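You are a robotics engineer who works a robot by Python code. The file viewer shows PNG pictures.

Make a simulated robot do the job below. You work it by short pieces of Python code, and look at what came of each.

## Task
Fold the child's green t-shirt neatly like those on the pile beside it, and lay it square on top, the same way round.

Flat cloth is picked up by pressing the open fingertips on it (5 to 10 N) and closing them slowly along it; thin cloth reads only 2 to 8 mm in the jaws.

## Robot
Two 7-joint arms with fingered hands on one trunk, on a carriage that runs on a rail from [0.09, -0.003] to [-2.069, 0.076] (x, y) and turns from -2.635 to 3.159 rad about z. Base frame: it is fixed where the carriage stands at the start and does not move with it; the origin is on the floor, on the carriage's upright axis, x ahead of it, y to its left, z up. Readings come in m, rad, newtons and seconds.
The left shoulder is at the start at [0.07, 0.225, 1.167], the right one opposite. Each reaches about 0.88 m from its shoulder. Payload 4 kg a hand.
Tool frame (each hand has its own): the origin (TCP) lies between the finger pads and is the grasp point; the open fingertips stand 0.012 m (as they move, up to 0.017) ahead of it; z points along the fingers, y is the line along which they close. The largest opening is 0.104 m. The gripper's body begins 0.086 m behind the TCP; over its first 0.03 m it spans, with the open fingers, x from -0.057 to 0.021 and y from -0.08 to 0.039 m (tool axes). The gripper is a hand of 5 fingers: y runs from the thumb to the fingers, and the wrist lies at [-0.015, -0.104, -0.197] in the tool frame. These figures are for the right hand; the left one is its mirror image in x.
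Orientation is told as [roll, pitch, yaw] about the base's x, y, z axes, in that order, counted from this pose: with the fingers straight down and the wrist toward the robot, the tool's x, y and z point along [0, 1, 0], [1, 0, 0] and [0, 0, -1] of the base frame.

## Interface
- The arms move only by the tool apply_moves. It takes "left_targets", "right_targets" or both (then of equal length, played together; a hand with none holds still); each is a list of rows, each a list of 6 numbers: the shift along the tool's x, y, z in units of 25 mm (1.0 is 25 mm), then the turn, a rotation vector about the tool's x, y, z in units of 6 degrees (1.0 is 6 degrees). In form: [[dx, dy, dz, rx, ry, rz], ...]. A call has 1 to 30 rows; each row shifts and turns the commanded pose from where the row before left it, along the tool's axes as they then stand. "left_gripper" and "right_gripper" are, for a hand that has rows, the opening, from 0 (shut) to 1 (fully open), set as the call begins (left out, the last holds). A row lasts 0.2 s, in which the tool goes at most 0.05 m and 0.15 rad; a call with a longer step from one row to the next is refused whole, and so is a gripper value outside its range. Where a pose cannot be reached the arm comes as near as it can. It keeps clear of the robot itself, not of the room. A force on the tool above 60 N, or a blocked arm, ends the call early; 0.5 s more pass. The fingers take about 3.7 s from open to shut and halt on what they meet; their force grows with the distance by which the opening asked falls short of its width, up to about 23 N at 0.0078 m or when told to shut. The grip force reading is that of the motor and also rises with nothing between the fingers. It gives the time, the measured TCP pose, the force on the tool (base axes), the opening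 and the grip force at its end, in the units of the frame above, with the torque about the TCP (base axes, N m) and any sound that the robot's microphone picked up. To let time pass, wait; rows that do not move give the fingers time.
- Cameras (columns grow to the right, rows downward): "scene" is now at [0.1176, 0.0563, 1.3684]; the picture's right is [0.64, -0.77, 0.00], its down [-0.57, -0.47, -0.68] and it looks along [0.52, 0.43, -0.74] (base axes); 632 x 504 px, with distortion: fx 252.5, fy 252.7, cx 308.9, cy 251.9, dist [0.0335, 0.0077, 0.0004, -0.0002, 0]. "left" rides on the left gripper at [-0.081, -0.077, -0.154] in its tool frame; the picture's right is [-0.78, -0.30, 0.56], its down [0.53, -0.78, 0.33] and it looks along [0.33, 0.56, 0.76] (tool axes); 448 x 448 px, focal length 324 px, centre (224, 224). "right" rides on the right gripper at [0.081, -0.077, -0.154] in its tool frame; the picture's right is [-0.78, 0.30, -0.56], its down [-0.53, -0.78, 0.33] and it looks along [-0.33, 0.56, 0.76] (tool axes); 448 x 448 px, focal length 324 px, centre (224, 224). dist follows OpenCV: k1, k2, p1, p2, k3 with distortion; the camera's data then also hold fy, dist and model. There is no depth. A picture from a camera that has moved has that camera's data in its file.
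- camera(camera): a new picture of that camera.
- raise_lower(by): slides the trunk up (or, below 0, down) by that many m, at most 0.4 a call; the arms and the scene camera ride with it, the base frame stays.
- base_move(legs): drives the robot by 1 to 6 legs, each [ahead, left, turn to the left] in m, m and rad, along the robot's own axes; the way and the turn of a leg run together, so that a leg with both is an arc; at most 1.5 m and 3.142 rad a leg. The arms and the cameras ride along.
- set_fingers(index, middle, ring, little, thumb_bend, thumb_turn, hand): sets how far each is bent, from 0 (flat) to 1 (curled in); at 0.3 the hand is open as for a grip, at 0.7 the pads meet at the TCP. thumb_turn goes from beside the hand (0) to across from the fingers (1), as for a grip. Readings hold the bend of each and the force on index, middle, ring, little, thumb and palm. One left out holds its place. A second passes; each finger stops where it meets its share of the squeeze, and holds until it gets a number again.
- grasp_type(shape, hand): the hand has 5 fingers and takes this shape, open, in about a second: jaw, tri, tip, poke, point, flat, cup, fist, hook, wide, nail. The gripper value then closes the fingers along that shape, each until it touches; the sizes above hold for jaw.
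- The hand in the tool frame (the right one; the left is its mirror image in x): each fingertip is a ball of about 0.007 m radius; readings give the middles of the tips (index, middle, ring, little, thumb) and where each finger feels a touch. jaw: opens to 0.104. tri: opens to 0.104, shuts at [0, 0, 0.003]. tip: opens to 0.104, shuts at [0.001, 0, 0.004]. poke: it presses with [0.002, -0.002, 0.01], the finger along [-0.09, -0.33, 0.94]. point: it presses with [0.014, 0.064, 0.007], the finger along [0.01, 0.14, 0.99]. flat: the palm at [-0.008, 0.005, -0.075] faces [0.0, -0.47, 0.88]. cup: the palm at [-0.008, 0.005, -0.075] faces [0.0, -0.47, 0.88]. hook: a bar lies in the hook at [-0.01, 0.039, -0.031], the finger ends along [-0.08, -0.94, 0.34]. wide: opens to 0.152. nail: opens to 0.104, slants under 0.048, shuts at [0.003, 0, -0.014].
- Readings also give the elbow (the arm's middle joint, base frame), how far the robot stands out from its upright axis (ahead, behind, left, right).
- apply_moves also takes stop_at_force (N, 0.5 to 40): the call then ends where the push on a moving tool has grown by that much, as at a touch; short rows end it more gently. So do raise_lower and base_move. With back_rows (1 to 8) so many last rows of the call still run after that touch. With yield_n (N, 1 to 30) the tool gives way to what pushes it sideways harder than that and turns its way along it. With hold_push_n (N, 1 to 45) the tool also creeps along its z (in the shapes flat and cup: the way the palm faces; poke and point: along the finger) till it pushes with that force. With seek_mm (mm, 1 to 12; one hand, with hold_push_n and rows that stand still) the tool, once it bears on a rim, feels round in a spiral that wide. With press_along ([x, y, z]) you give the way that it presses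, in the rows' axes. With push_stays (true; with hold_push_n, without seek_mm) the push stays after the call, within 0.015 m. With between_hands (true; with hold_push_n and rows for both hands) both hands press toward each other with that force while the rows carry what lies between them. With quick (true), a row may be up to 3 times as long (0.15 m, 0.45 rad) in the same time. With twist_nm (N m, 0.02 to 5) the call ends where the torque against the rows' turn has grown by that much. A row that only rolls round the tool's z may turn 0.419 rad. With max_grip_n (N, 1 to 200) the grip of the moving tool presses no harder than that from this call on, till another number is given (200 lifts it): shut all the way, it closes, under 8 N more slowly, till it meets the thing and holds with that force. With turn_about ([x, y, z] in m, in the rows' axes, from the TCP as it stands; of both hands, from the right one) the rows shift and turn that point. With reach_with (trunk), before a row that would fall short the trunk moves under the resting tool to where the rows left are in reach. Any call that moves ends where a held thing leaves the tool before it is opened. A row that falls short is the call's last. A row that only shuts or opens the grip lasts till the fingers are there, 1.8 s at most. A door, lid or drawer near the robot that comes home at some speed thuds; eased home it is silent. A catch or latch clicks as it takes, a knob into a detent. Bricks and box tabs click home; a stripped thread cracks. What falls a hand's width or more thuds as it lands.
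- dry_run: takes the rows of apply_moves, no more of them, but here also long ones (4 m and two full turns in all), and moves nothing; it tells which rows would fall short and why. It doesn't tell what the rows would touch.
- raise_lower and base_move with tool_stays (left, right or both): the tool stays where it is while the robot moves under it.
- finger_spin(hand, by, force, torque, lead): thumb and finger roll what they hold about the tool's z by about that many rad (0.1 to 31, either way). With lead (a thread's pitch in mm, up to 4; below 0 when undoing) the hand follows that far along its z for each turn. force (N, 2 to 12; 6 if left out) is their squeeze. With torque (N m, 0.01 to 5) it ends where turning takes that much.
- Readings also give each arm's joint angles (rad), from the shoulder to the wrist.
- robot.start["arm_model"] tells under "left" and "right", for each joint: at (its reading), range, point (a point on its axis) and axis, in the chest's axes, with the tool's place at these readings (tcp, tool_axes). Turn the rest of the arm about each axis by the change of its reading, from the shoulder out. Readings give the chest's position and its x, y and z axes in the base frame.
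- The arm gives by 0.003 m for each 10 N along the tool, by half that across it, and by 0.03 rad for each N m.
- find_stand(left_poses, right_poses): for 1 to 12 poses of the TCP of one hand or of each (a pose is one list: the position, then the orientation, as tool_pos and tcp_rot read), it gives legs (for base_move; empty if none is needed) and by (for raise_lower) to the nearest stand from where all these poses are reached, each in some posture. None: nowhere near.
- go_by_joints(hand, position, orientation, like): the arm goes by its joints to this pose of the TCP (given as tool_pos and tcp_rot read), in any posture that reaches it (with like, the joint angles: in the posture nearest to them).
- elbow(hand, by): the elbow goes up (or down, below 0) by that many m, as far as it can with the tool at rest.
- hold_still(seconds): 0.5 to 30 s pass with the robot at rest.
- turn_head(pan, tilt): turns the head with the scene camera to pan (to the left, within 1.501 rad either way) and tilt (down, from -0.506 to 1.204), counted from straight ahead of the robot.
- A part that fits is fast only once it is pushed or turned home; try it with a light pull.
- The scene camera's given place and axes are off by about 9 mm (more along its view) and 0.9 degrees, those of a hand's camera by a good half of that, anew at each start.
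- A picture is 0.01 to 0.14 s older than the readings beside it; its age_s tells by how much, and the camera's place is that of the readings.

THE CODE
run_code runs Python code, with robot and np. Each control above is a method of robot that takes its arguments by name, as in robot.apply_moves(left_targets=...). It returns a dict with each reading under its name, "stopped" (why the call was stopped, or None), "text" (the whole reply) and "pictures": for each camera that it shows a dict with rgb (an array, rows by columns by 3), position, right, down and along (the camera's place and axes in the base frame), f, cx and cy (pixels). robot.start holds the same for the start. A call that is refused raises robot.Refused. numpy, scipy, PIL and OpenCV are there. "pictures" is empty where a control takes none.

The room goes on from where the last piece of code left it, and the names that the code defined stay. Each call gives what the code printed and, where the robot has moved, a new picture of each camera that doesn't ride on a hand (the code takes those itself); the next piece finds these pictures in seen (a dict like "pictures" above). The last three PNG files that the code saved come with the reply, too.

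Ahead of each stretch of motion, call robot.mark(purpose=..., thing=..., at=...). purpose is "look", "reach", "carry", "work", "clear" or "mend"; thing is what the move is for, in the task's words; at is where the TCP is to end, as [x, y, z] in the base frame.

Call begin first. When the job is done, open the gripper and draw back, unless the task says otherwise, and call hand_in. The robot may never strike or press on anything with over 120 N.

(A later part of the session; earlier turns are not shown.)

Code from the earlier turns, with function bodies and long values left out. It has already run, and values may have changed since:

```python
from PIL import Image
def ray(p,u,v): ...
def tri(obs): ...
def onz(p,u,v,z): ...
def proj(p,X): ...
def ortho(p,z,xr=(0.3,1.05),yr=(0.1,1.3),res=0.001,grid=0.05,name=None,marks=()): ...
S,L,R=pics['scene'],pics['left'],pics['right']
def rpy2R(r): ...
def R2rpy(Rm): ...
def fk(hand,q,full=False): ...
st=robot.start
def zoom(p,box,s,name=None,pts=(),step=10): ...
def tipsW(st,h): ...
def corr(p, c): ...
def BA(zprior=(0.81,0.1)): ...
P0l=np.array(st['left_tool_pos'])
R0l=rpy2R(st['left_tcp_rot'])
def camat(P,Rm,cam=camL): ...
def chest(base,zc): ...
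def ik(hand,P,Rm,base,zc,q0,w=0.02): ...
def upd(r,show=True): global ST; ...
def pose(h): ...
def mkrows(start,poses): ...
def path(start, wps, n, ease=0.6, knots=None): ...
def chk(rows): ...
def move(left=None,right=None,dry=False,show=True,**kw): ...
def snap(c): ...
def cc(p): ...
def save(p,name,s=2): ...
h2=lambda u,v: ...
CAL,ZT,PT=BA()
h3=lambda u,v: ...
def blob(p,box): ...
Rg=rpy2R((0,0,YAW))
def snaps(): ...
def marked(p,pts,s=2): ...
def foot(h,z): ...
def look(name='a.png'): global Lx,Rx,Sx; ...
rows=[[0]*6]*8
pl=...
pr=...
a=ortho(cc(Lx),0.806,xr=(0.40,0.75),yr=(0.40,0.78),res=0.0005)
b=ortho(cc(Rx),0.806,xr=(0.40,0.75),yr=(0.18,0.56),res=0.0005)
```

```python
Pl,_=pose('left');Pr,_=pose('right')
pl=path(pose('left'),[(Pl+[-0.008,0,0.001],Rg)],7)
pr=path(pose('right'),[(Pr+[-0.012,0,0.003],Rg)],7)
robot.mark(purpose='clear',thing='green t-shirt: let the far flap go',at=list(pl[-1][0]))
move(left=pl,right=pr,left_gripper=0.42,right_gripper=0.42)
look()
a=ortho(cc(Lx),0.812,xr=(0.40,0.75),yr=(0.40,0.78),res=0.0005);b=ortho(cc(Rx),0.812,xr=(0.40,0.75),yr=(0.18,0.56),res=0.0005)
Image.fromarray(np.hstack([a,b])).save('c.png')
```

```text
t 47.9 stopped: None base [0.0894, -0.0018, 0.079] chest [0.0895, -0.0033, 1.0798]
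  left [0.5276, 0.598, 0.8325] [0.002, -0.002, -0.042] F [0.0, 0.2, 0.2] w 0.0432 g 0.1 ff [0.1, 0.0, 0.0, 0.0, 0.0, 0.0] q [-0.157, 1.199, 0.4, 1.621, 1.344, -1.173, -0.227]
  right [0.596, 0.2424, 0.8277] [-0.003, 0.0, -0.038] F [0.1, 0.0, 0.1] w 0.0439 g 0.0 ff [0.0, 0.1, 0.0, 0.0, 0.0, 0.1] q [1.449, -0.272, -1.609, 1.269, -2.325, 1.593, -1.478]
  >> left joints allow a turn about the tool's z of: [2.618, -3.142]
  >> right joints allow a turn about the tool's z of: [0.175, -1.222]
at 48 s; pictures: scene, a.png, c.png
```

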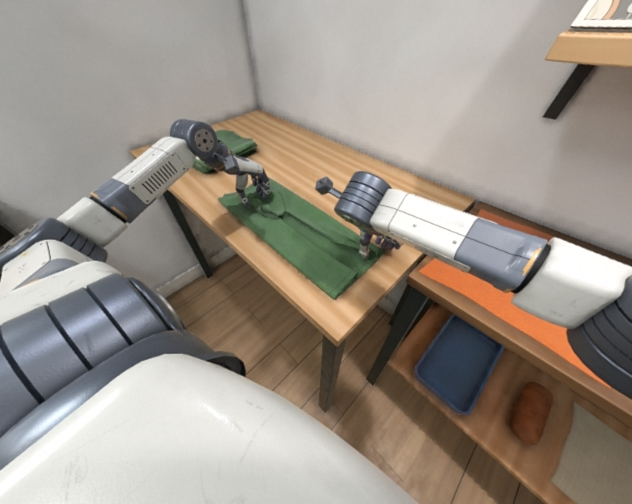

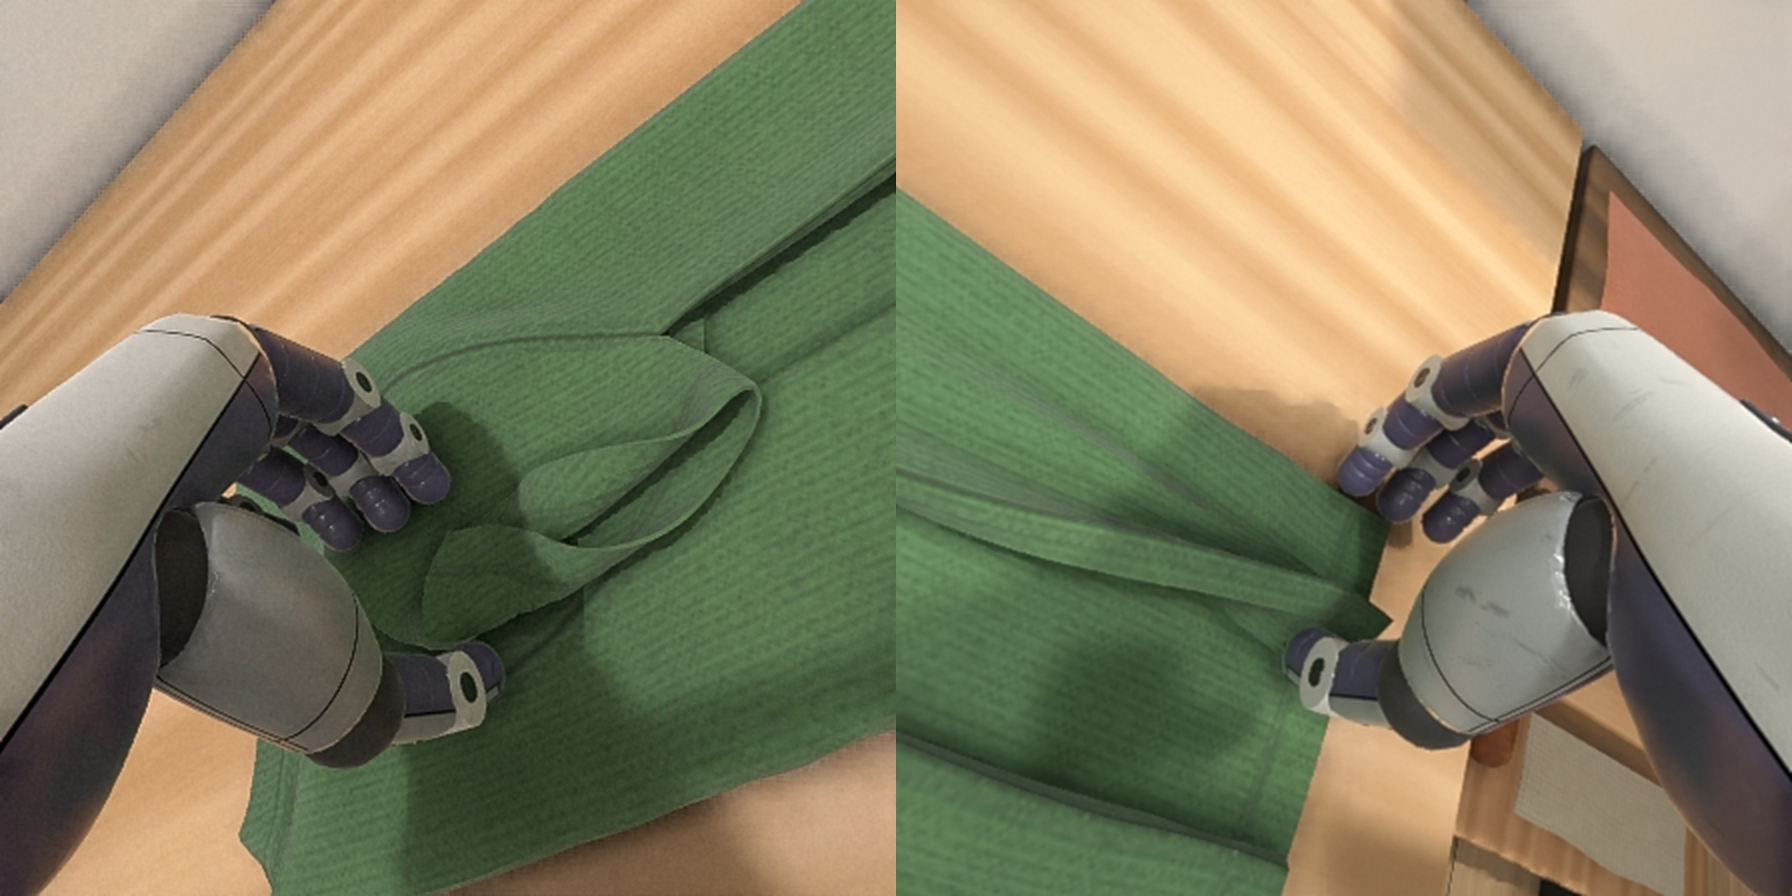

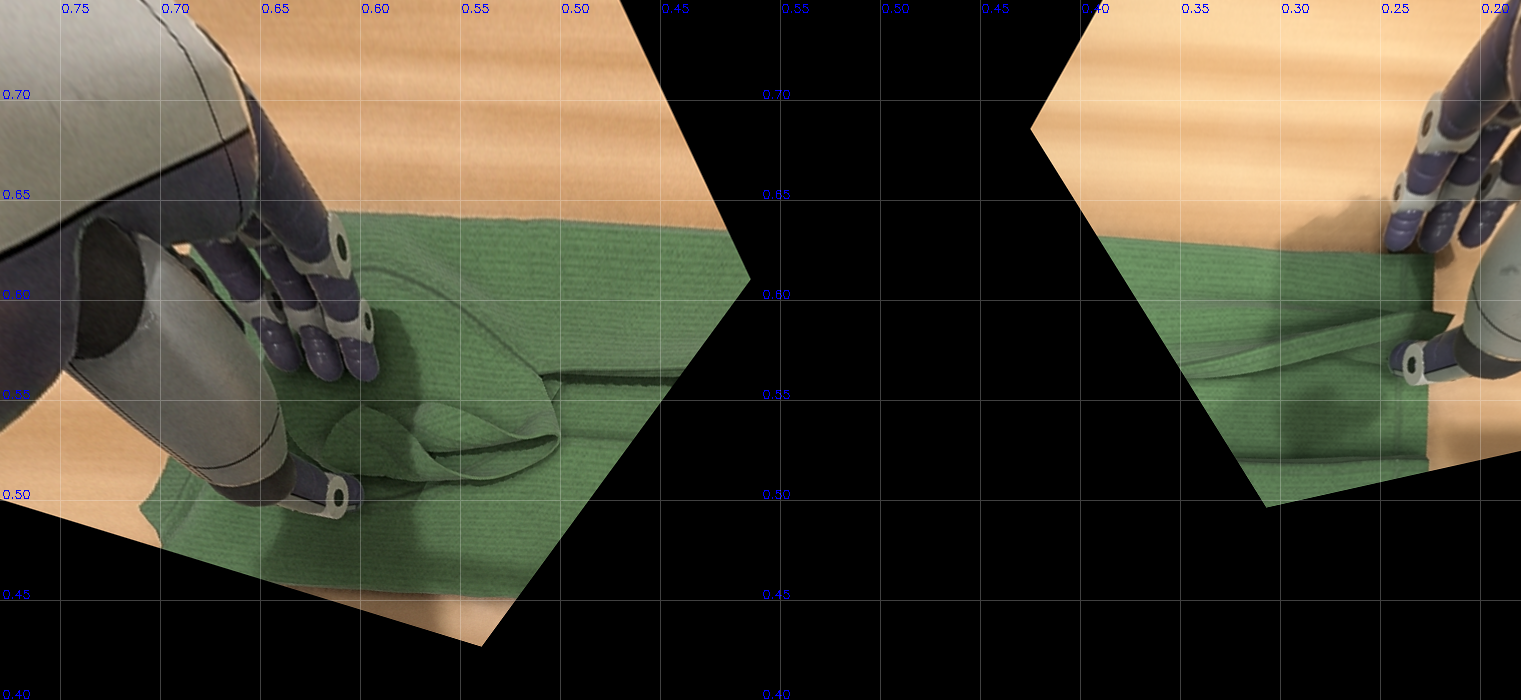

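```python
Rs=rpy2R((0,0.25,-0.04))
def tcp_for(tip,Rm,off): return np.array(tip)-Rm@np.array(off)
offL=[0.003,0.029,0.004];offR=[-0.003,0.029,0.004]
fl=lambda x,y,zb:(tcp_for((x,y,zb+0.007),Rs,offL),Rs)
fr=lambda x,y,zb:(tcp_for((x,y,zb+0.007),Rs,offR),Rs)
pl=path(pose('left'),[fl(0.551,0.594,0.8185),fl(0.52,0.582,0.8165),fl(0.485,0.57,0.8155),fl(0.472,0.575,0.85)],16,knots=[0,.2,.48,.78,1])
pr=path(pose('right'),[fr(0.612,0.250,0.8135),fr(0.58,0.252,0.8115),fr(0.548,0.253,0.8115),fr(0.535,0.25,0.85)],16,knots=[0,.2,.48,.78,1])
move(left=pl,right=pr,dry=True)
robot.mark(purpose='work',thing='green t-shirt: brush the far flap flat',at=list(pl[-1][0]))
move(left=pl,right=pr)
look()
a=ortho(cc(Lx),0.810,xr=(0.40,0.75),yr=(0.40,0.78),res=0.0005);b=ortho(cc(Rx),0.808,xr=(0.40,0.75),yr=(0.18,0.56),res=0.0005)
Image.fromarray(np.hstack([a,b])).save('c.png')
ortho(cc(Sx),0.806,xr=(0.35,0.75),yr=(0.15,0.8),res=0.0006,name='o.png')
```

```text
[(np.float64(0.0116), np.float64(0.079)), (np.float64(0.0115), np.float64(0.078))]
every row is in reach
left fingertips at the last pose, as now bent (base frame): [[0.472, 0.566, 0.857], [0.473, 0.583, 0.857], [0.474, 0.599, 0.861], [0.48, 0.613, 0.872], [0.415, 0.574, 0.873]]
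right fingertips at the last pose, as now bent (base frame): [[0.535, 0.259, 0.857], [0.535, 0.242, 0.857], [0.535, 0.225, 0.859], [0.539, 0.211, 0.871], [0.478, 0.255, 0.872]]
t 51.6 stopped: None base [0.0894, -0.0018, 0.079] chest [0.0896, -0.0033, 1.0803]
  left [0.4452, 0.5731, 0.8686] [0.002, 0.25, -0.037] F [0.0, 0.1, -0.2] w 0.0432 g 0.1 ff [0.0, 0.0, 0.1, 0.0, 0.0, 0.0] q [-0.363, 1.216, 0.698, 1.801, 1.344, -1.543, -0.108]
  right [0.5078, 0.2539, 0.8672] [0.005, 0.248, -0.038] F [0.2, 0.0, -0.1] w 0.0441 g 0.0 ff [0.0, 0.0, 0.0, 0.1, 0.0, 0.1] q [1.548, -0.302, -1.538, 1.354, -1.993, 1.674, -1.398]
  >> left joints allow a turn about the tool's z of: [2.793, -3.491]
  >> right joints allow a turn about the tool's z of: [0.175, -1.396]
at 52 s; pictures: scene, a.png, c.png, o.png
```

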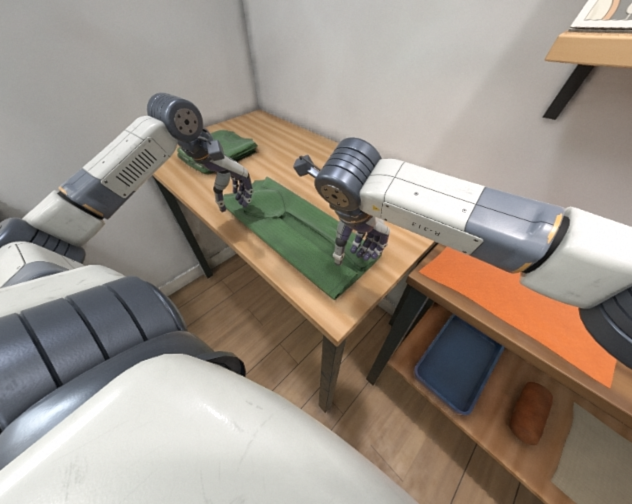

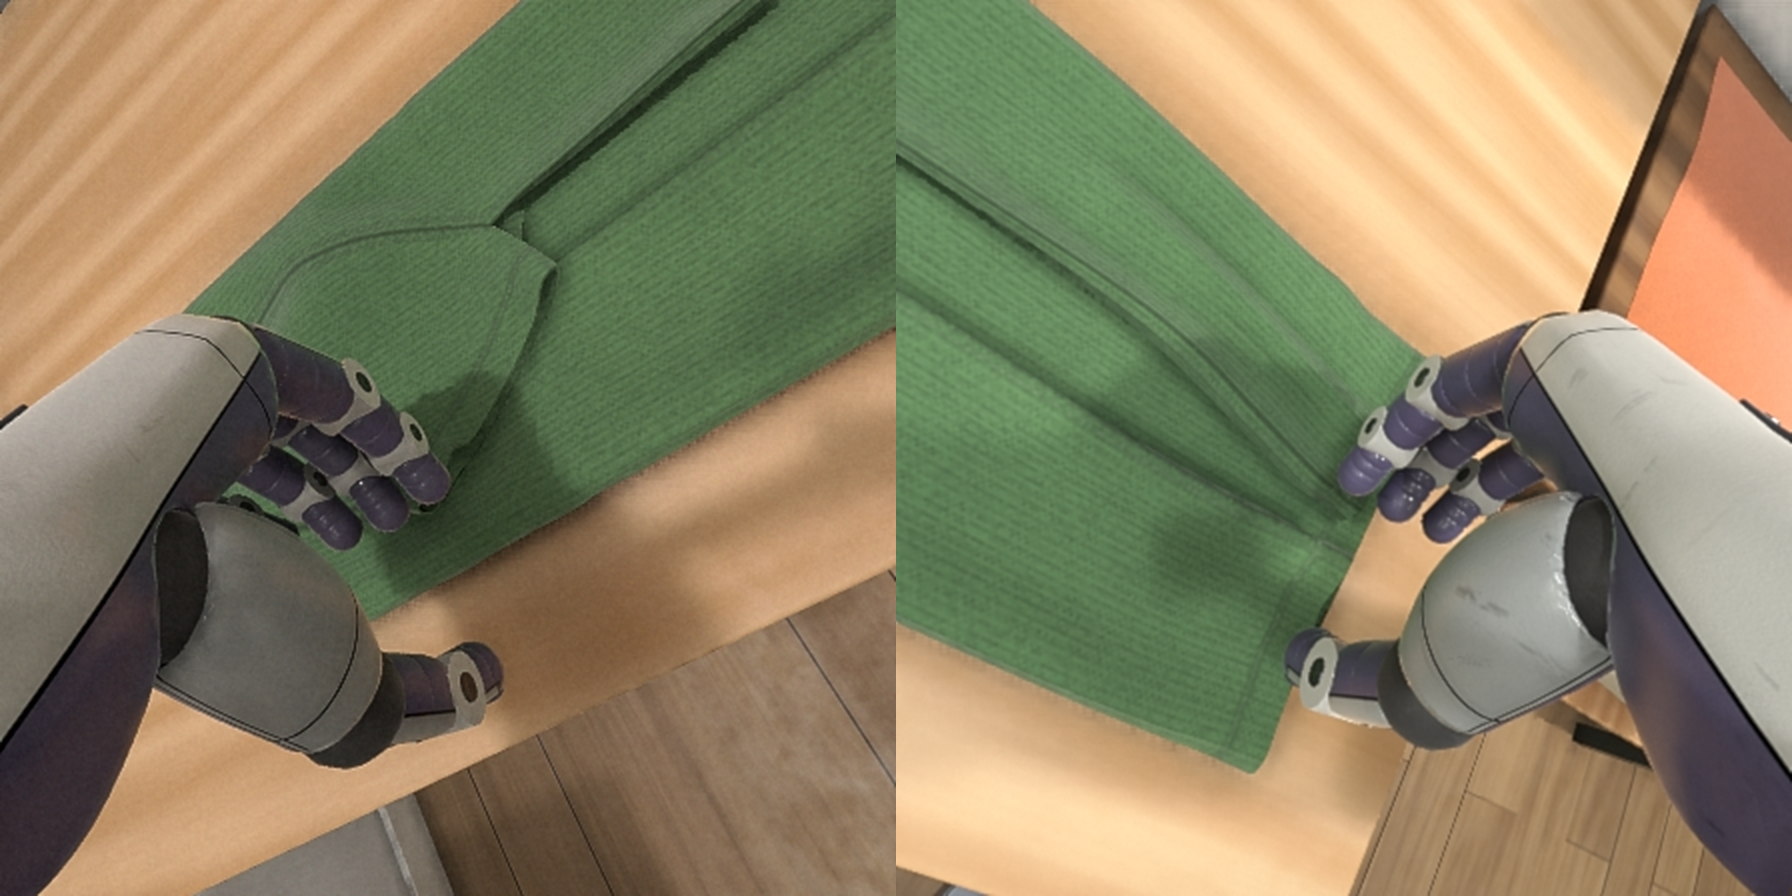

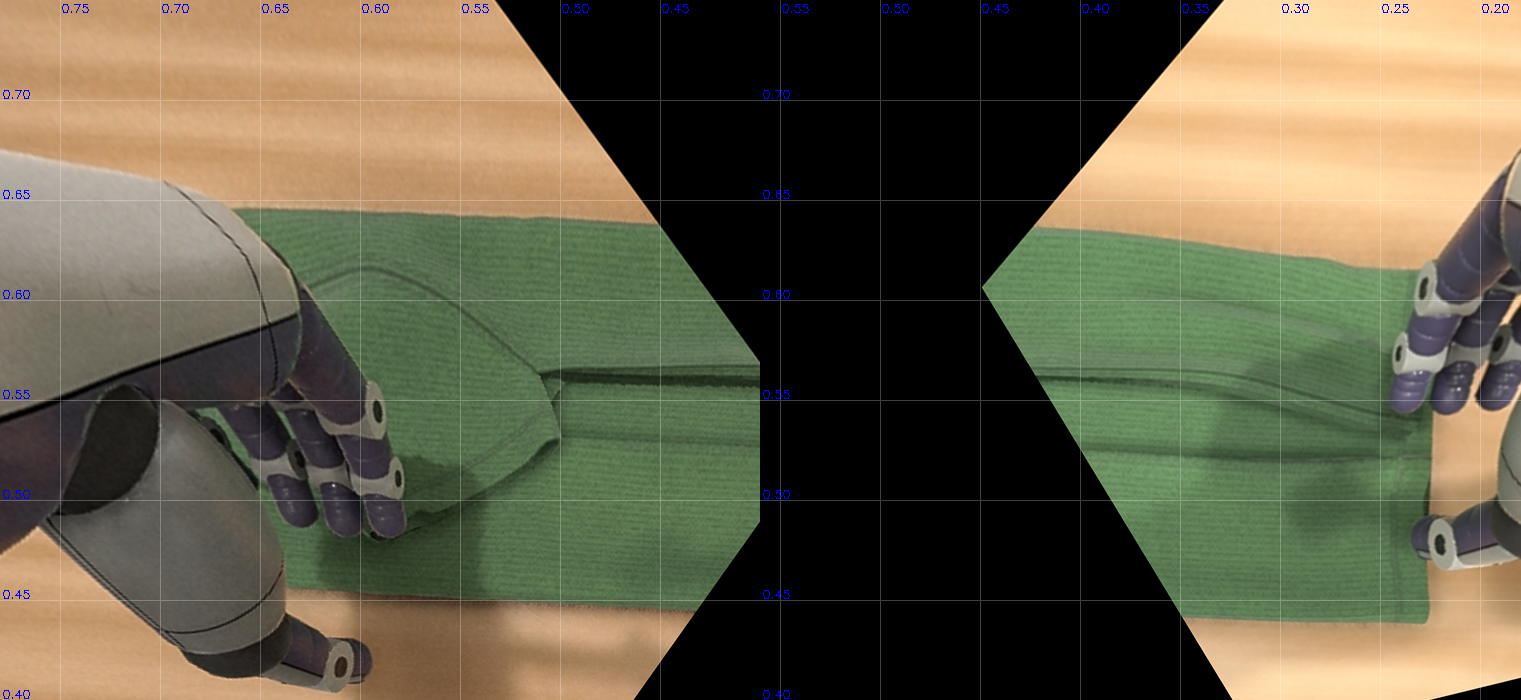

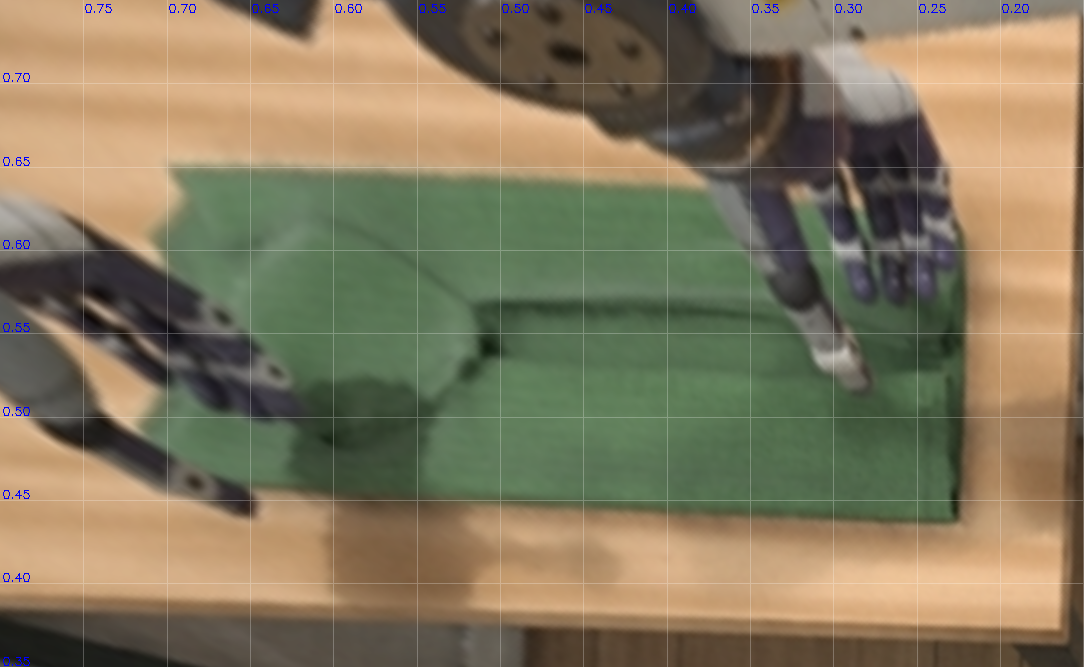

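```python
P0r=np.array(st['right_tool_pos']);R0r=rpy2R(st['right_tcp_rot']);Rc_=corr(R,CAL['right'])
camR=dict(t=R0r.T@(Rc_['position']-P0r),M=R0r.T@np.array([Rc_['right'],Rc_['down'],Rc_['along']]).T)
Lc=corr(L,CAL['left']);camL=dict(t=R0l.T@(Lc['position']-P0l),M=R0l.T@np.array([Lc['right'],Lc['down'],Lc['along']]).T)
strip=np.array([[0.44,0.225,0.805],[0.62,0.225,0.805],[0.65,0.70,0.805],[0.46,0.70,0.805],[0.63,0.953,0.835]])
for P,r in [((0.5,0.0,1.05),(0,-0.35,1.45)),((0.5,0.0,1.0),(0,-0.2,1.3)),((0.5,-0.02,1.0),(0,-0.3,1.0)),((0.55,-0.02,1.0),(0,-0.3,1.3)),((0.55,0.0,1.05),(0,-0.4,1.3))]:
    print(P,r,proj(camat(P,rpy2R(r),camR),strip).round().tolist())
Rc90=rpy2R((0,0,1.524))
pl=path(pose('left'),[((0.53,0.635,0.875),rpy2R((0,0.03,1.25))),((0.557,0.654,0.835),Rc90)],16)
pr=path(pose('right'),[((0.53,0.12,0.98),rpy2R((0,-0.05,0.7))),((0.55,0.0,1.05),rpy2R((0,-0.4,1.3)))],16)
ext=[((0.557,0.654,0.814),Rc90),((0.555,0.61,0.875),Rc90),((0.552,0.55,0.91),Rc90),((0.549,0.48,0.92),Rc90),((0.545,0.40,0.89),Rc90),((0.542,0.325,0.84),Rc90),((0.538,0.25,0.83),Rc90),((0.536,0.20,0.83),Rc90)]
move(left=pl+ext,right=pr+[pr[-1]]*len(ext),dry=True)
```

```text
(0.5, 0.0, 1.05) (0, -0.35, 1.45) [[83.0, 220.0], [189.0, 271.0], [211.0, 140.0], [150.0, 98.0], [214.0, 93.0]]
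(0.5, 0.0, 1.0) (0, -0.2, 1.3) [[90.0, 163.0], [206.0, 213.0], [216.0, 63.0], [145.0, 12.0], [215.0, 3.0]]
(0.5, -0.02, 1.0) (0, -0.3, 1.0) [[13.0, 162.0], [151.0, 189.0], [117.0, 26.0], [20.0, -27.0], [98.0, -44.0]]
(0.55, -0.02, 1.0) (0, -0.3, 1.3) [[38.0, 154.0], [167.0, 208.0], [182.0, 73.0], [108.0, 22.0], [181.0, 20.0]]
(0.55, 0.0, 1.05) (0, -0.4, 1.3) [[7.0, 210.0], [138.0, 255.0], [154.0, 117.0], [81.0, 72.0], [154.0, 66.0]]
[(np.float64(0.0902), np.float64(0.132)), (np.float64(0.0265), np.float64(0.124))]
right hand would fall short: row 16, 17, 18, 19, 20, 21, 22, 23, 24 (row 16: joint 7 at its end (1 is at the shoulder); short by 0.008 m and 0.035 rad; another posture of the arm reaches the last pose; with reach_with the robot looks for a place from which the rows are in reach)
left fingertips at the last pose, as now bent (base frame): [[0.543, 0.228, 0.827], [0.526, 0.229, 0.827], [0.51, 0.23, 0.831], [0.495, 0.233, 0.843], [0.534, 0.17, 0.828]]
right fingertips at the last pose, as now bent (base frame): [[0.552, 0.03, 1.058], [0.568, 0.025, 1.058], [0.585, 0.019, 1.061], [0.597, 0.013, 1.074], [0.543, -0.025, 1.036]]
at 52 s; pictures: scene
```

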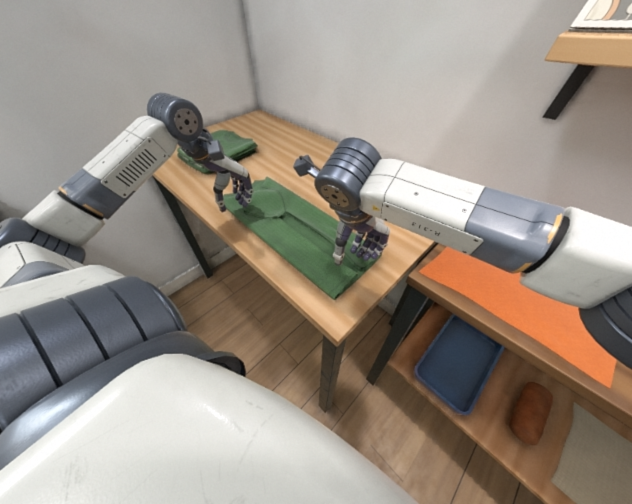

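```python
for P,r in [((0.50,0.0,1.08),(0,-0.3,1.25)),((0.47,0.0,1.08),(0,-0.3,1.3))]:
    print(P,r,proj(camat(P,rpy2R(r),camR),strip).round().tolist())
pr=path(pose('right'),[((0.50,0.12,0.99),rpy2R((0,-0.03,0.65))),((0.48,0.0,1.08),rpy2R((0,-0.3,1.25)))],16)
r=move(left=pl+ext,right=pr+[pr[-1]]*len(ext),dry=True)
if 'every row is in reach' in r['text']:
    robot.mark(purpose='reach',thing='green t-shirt: collar end',at=list(pl[-1][0]))
    move(left=pl,right=pr,left_gripper=0.5)
    look()
    a=ortho(cc(Lx),0.808,xr=(0.40,0.75),yr=(0.40,0.78),res=0.0005);b=ortho(cc(Rx),0.808,xr=(0.35,0.70),yr=(0.18,0.76),res=0.0005)
    Image.fromarray(a).save('b.png');Image.fromarray(b).save('c.png')
```

```text
(0.5, 0.0, 1.08) (0, -0.3, 1.25) [[47.0, 216.0], [162.0, 250.0], [170.0, 103.0], [98.0, 61.0], [167.0, 46.0]]
(0.47, 0.0, 1.08) (0, -0.3, 1.3) [[78.0, 224.0], [183.0, 260.0], [191.0, 117.0], [125.0, 77.0], [189.0, 63.0]]
[(np.float64(0.0902), np.float64(0.132)), (np.float64(0.0279), np.float64(0.117))]
every row is in reach
left fingertips at the last pose, as now bent (base frame): [[0.543, 0.228, 0.827], [0.526, 0.229, 0.827], [0.51, 0.23, 0.831], [0.495, 0.233, 0.843], [0.534, 0.17, 0.828]]
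right fingertips at the last pose, as now bent (base frame): [[0.484, 0.03, 1.086], [0.5, 0.024, 1.086], [0.516, 0.018, 1.089], [0.528, 0.012, 1.102], [0.471, -0.026, 1.069]]
t 55.2 stopped: None base [0.0894, -0.0018, 0.079] chest [0.0895, -0.0031, 1.0805]
  left [0.5575, 0.6536, 0.8341] [-0.002, 0.007, 1.525] F [0.0, 0.0, 0.1] w 0.0512 g 0.0 ff [0.0, 0.1, 0.1, 0.0, 0.0, 0.0] q [-0.84, 2.033, 0.36, 1.484, 1.26, -1.175, 1.847]
  right [0.4803, 0.0007, 1.0815] [-0.005, -0.3, 1.253] F [-0.2, 0.0, 0.0] w 0.0439 g 0.1 ff [0.1, 0.1, 0.1, 0.1, 0.1, 0.0] q [1.599, 0.826, -1.002, 2.258, -1.478, 1.108, -2.786]
  >> left joints allow a turn about the tool's z of: [2.269, -0.873]
  >> right joints allow a turn about the tool's z of: [6.283, -0.175]
at 55 s; pictures: scene, a.png, b.png, c.png
```

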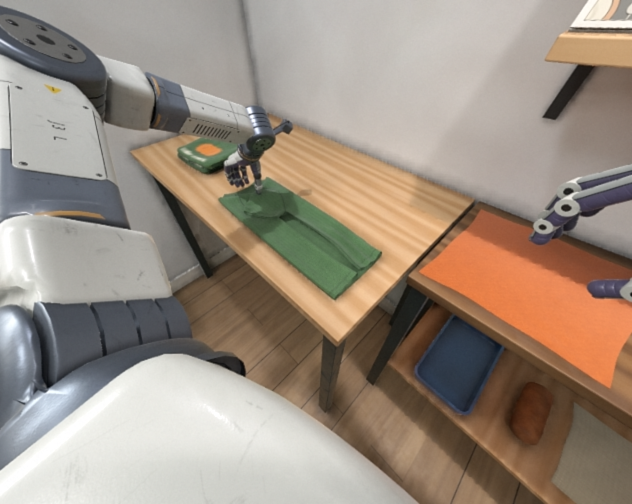

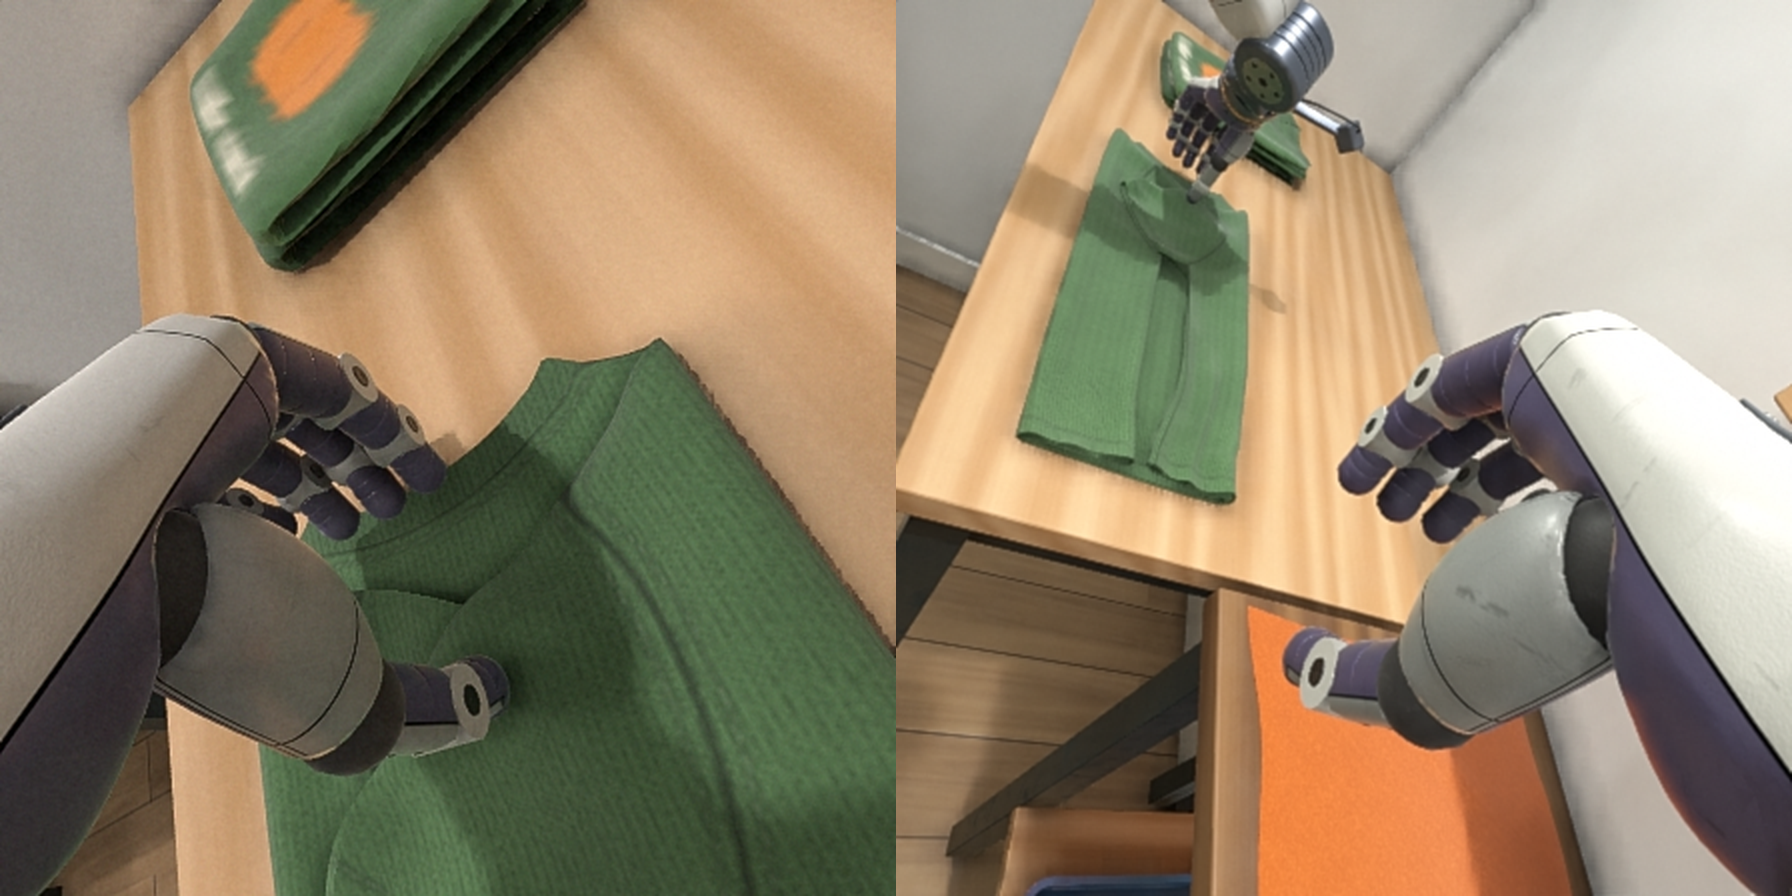

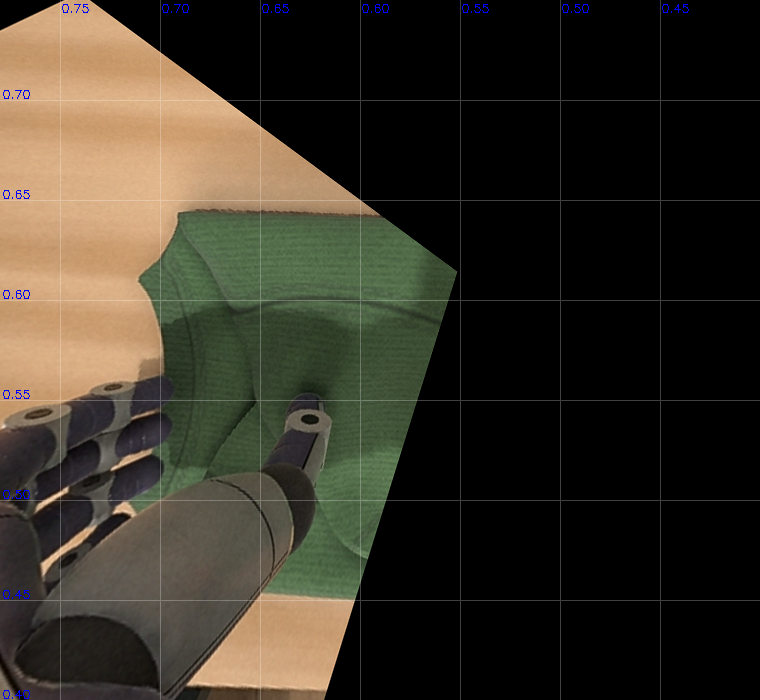

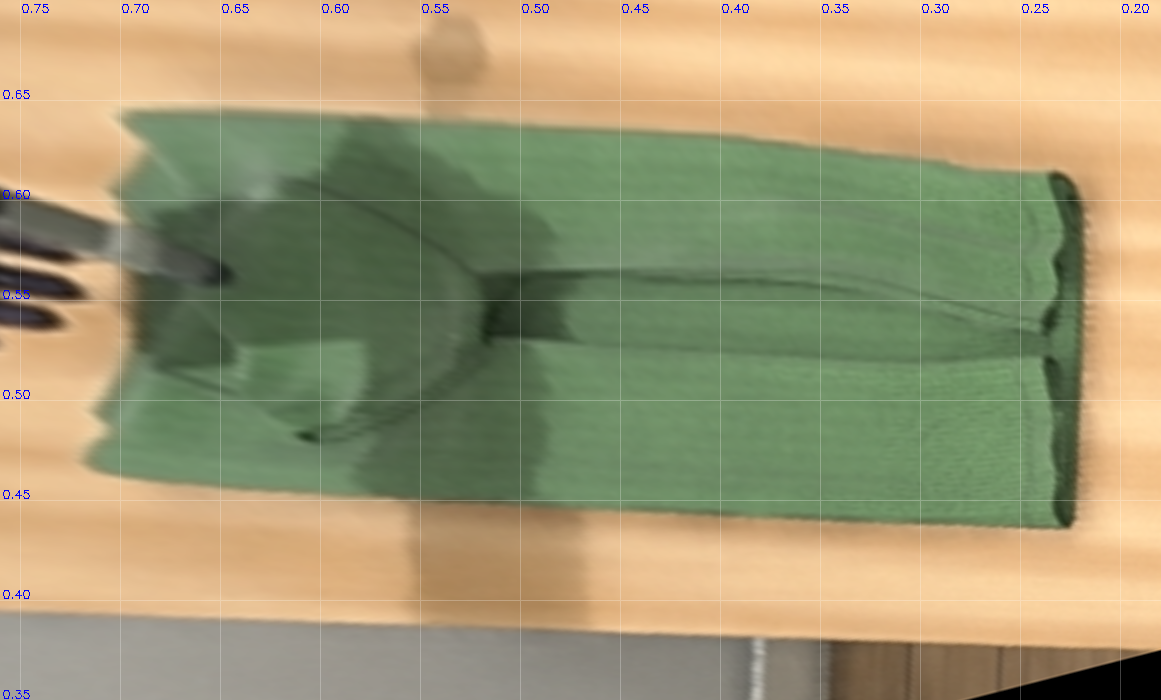

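```python
robot.mark(purpose='reach',thing='green t-shirt: pinch the collar end',at=[0.555,0.655,0.814])
pl=path(pose('left'),[((0.555,0.6555,0.819),Rc90)],4,ease=0.3)
pl=pl+[((0.555,0.6555,0.816),Rc90)]*5
move(left=pl,hold_push_n=7)
rows=[[0]*6]*10
r=upd(robot.apply_moves(left_targets=rows,left_gripper=0,hold_push_n=7))
def look2(z=0.808,xr=(0.35,0.70),yr=(0.18,0.78)):
    look()
    b=ortho(cc(Rx),z,xr=xr,yr=yr,res=0.0005);Image.fromarray(b).save('c.png')
look2()
```

```text
t 57.3 stopped: None base [0.0894, -0.0018, 0.079] chest [0.0891, -0.0043, 1.0805]
  left [0.5562, 0.6547, 0.8157] [-0.003, 0.004, 1.524] F [1.3, -0.1, 7.4] w 0.0523 g 0.0 ff [0.1, 0.1, 0.0, 0.0, 0.0, 0.1] q [-0.892, 2.039, 0.36, 1.473, 1.244, -1.133, 1.878]
  right [0.48, -0.0003, 1.0815] [-0.005, -0.3, 1.253] F [-0.1, -0.1, 0.1] w 0.0439 g 0.1 ff [0.0, 0.0, 0.0, 0.0, 0.0, 0.0] q [1.599, 0.824, -1.002, 2.258, -1.478, 1.108, -2.782]
  >> left joints allow a turn about the tool's z of: [2.094, -0.873]
t 62.1 stopped: None base [0.0894, -0.0018, 0.079] chest [0.0888, -0.0044, 1.0806]
  left [0.5554, 0.6543, 0.815] [-0.002, -0.002, 1.524] F [-1.2, -1.8, 7.3] w 0.0 g 23.5 ff [0.0, 0.1, 0.0, 0.0, 0.1, 0.0] q [-0.894, 2.039, 0.358, 1.478, 1.239, -1.134, 1.883]
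  right [0.4797, -0.0004, 1.0817] [-0.005, -0.302, 1.253] F [-0.1, 0.0, 0.1] w 0.0439 g 0.1 ff [0.0, 0.0, 0.0, 0.1, 0.0, 0.0] q [1.599, 0.824, -1.002, 2.258, -1.478, 1.108, -2.782]
  >> left joints allow a turn about the tool's z of: [2.094, -0.873]
at 63 s; pictures: scene, a.png, c.png
```

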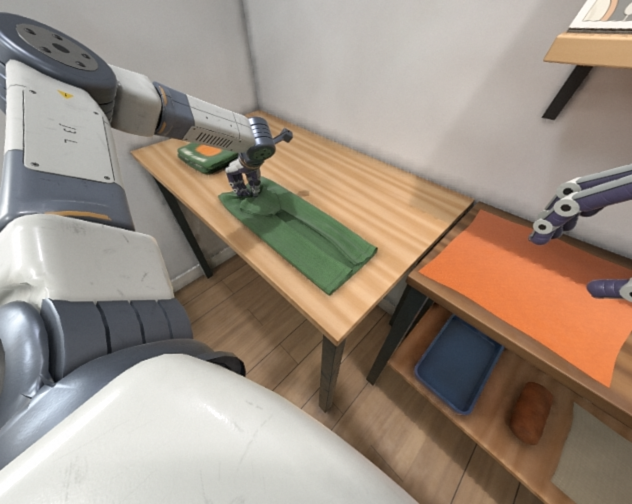

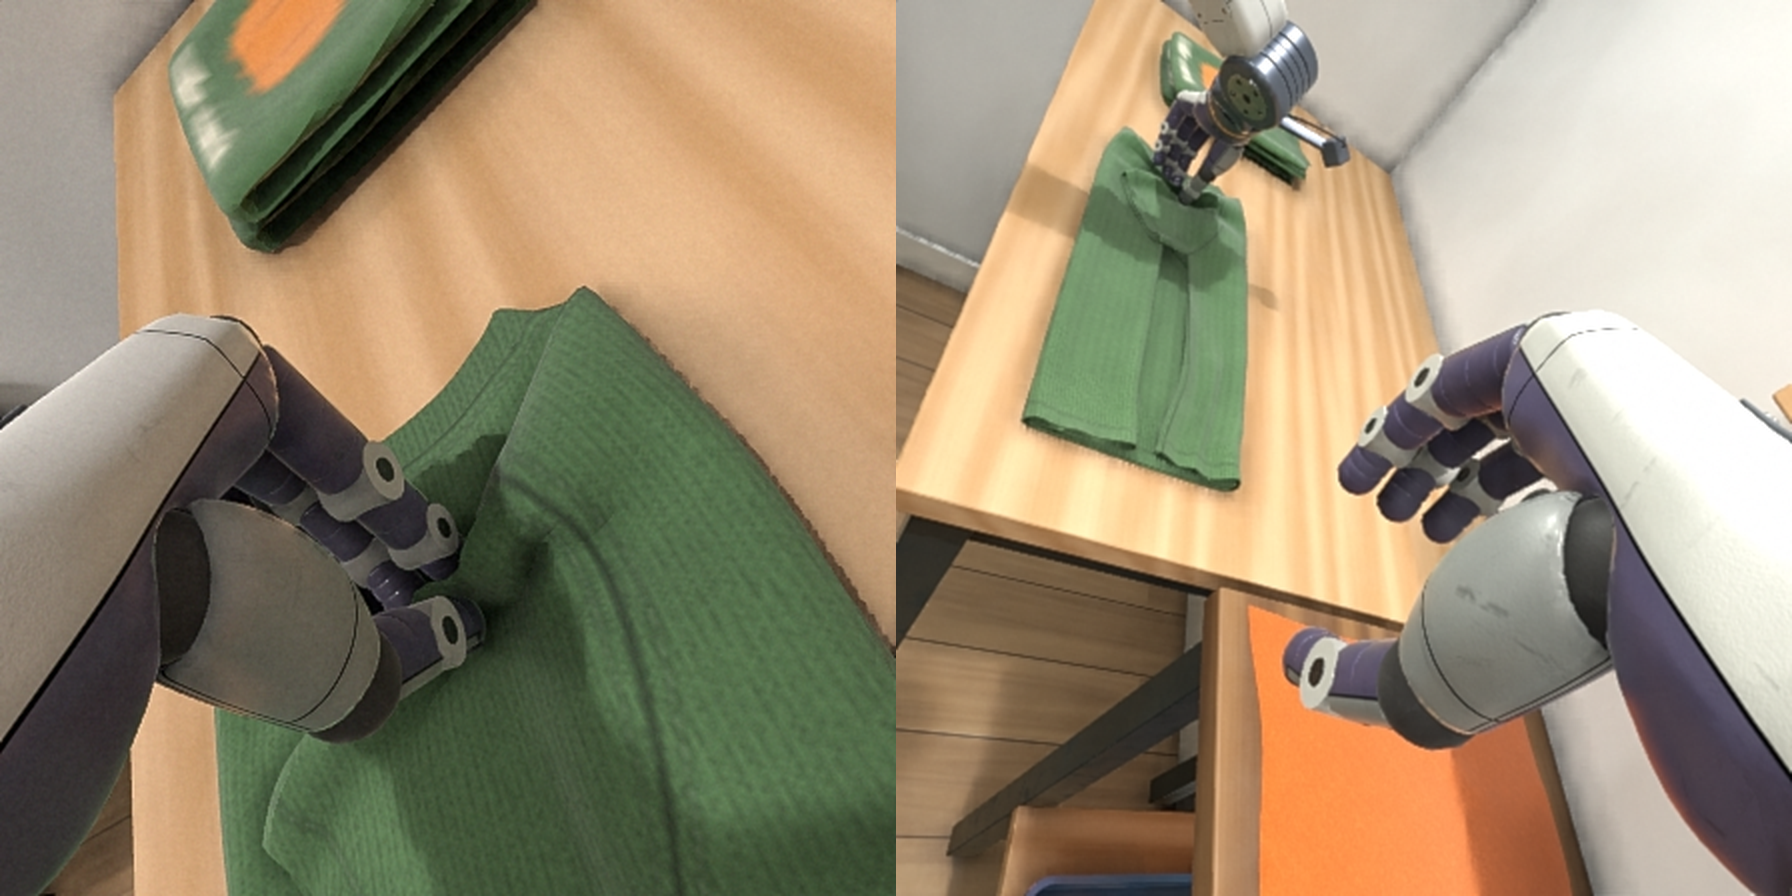

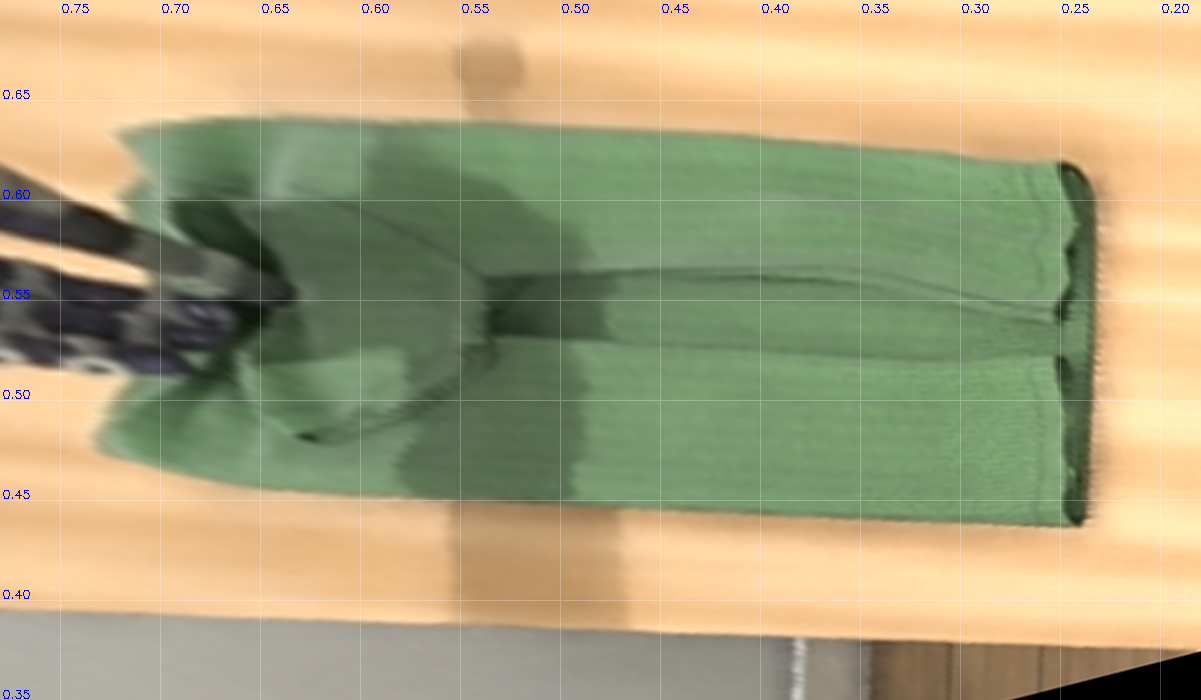

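```python
ax=lambda y:0.555+(y-0.655)*0.047
wp=lambda y,z,Rm=Rc90:((ax(y),y,z),Rm)
pl=path(pose('left'),[wp(0.645,0.845),wp(0.60,0.897),wp(0.53,0.93)],12)
robot.mark(purpose='work',thing='green t-shirt: fold the collar end down onto the hem',at=[ax(0.315),0.315,0.84])
move(left=pl)
look2()
zoom(Sx,(190,130,400,310),5,'b.png',step=20)
```

```text
t 65.5 stopped: None base [0.0894, -0.0018, 0.079] chest [0.0896, -0.0033, 1.0805]
  left [0.5487, 0.5308, 0.9264] [0.005, 0.0, 1.524] F [-0.1, 0.2, -0.1] w 0.0 g 22.9 ff [0.0, 0.0, 0.0, 0.1, 0.0, 0.0] q [-0.593, 2.122, 0.405, 1.815, 1.36, -1.487, 2.025]
  right [0.4804, 0.0007, 1.0814] [-0.005, -0.3, 1.253] F [-0.2, -0.1, 0.2] w 0.0439 g 0.0 ff [0.1, 0.0, 0.1, 0.1, 0.0, 0.1] q [1.599, 0.824, -1.002, 2.258, -1.478, 1.108, -2.782]
  >> left joints allow a turn about the tool's z of: [4.363, -1.745]
at 66 s; pictures: scene, a.png, c.png, b.png
```

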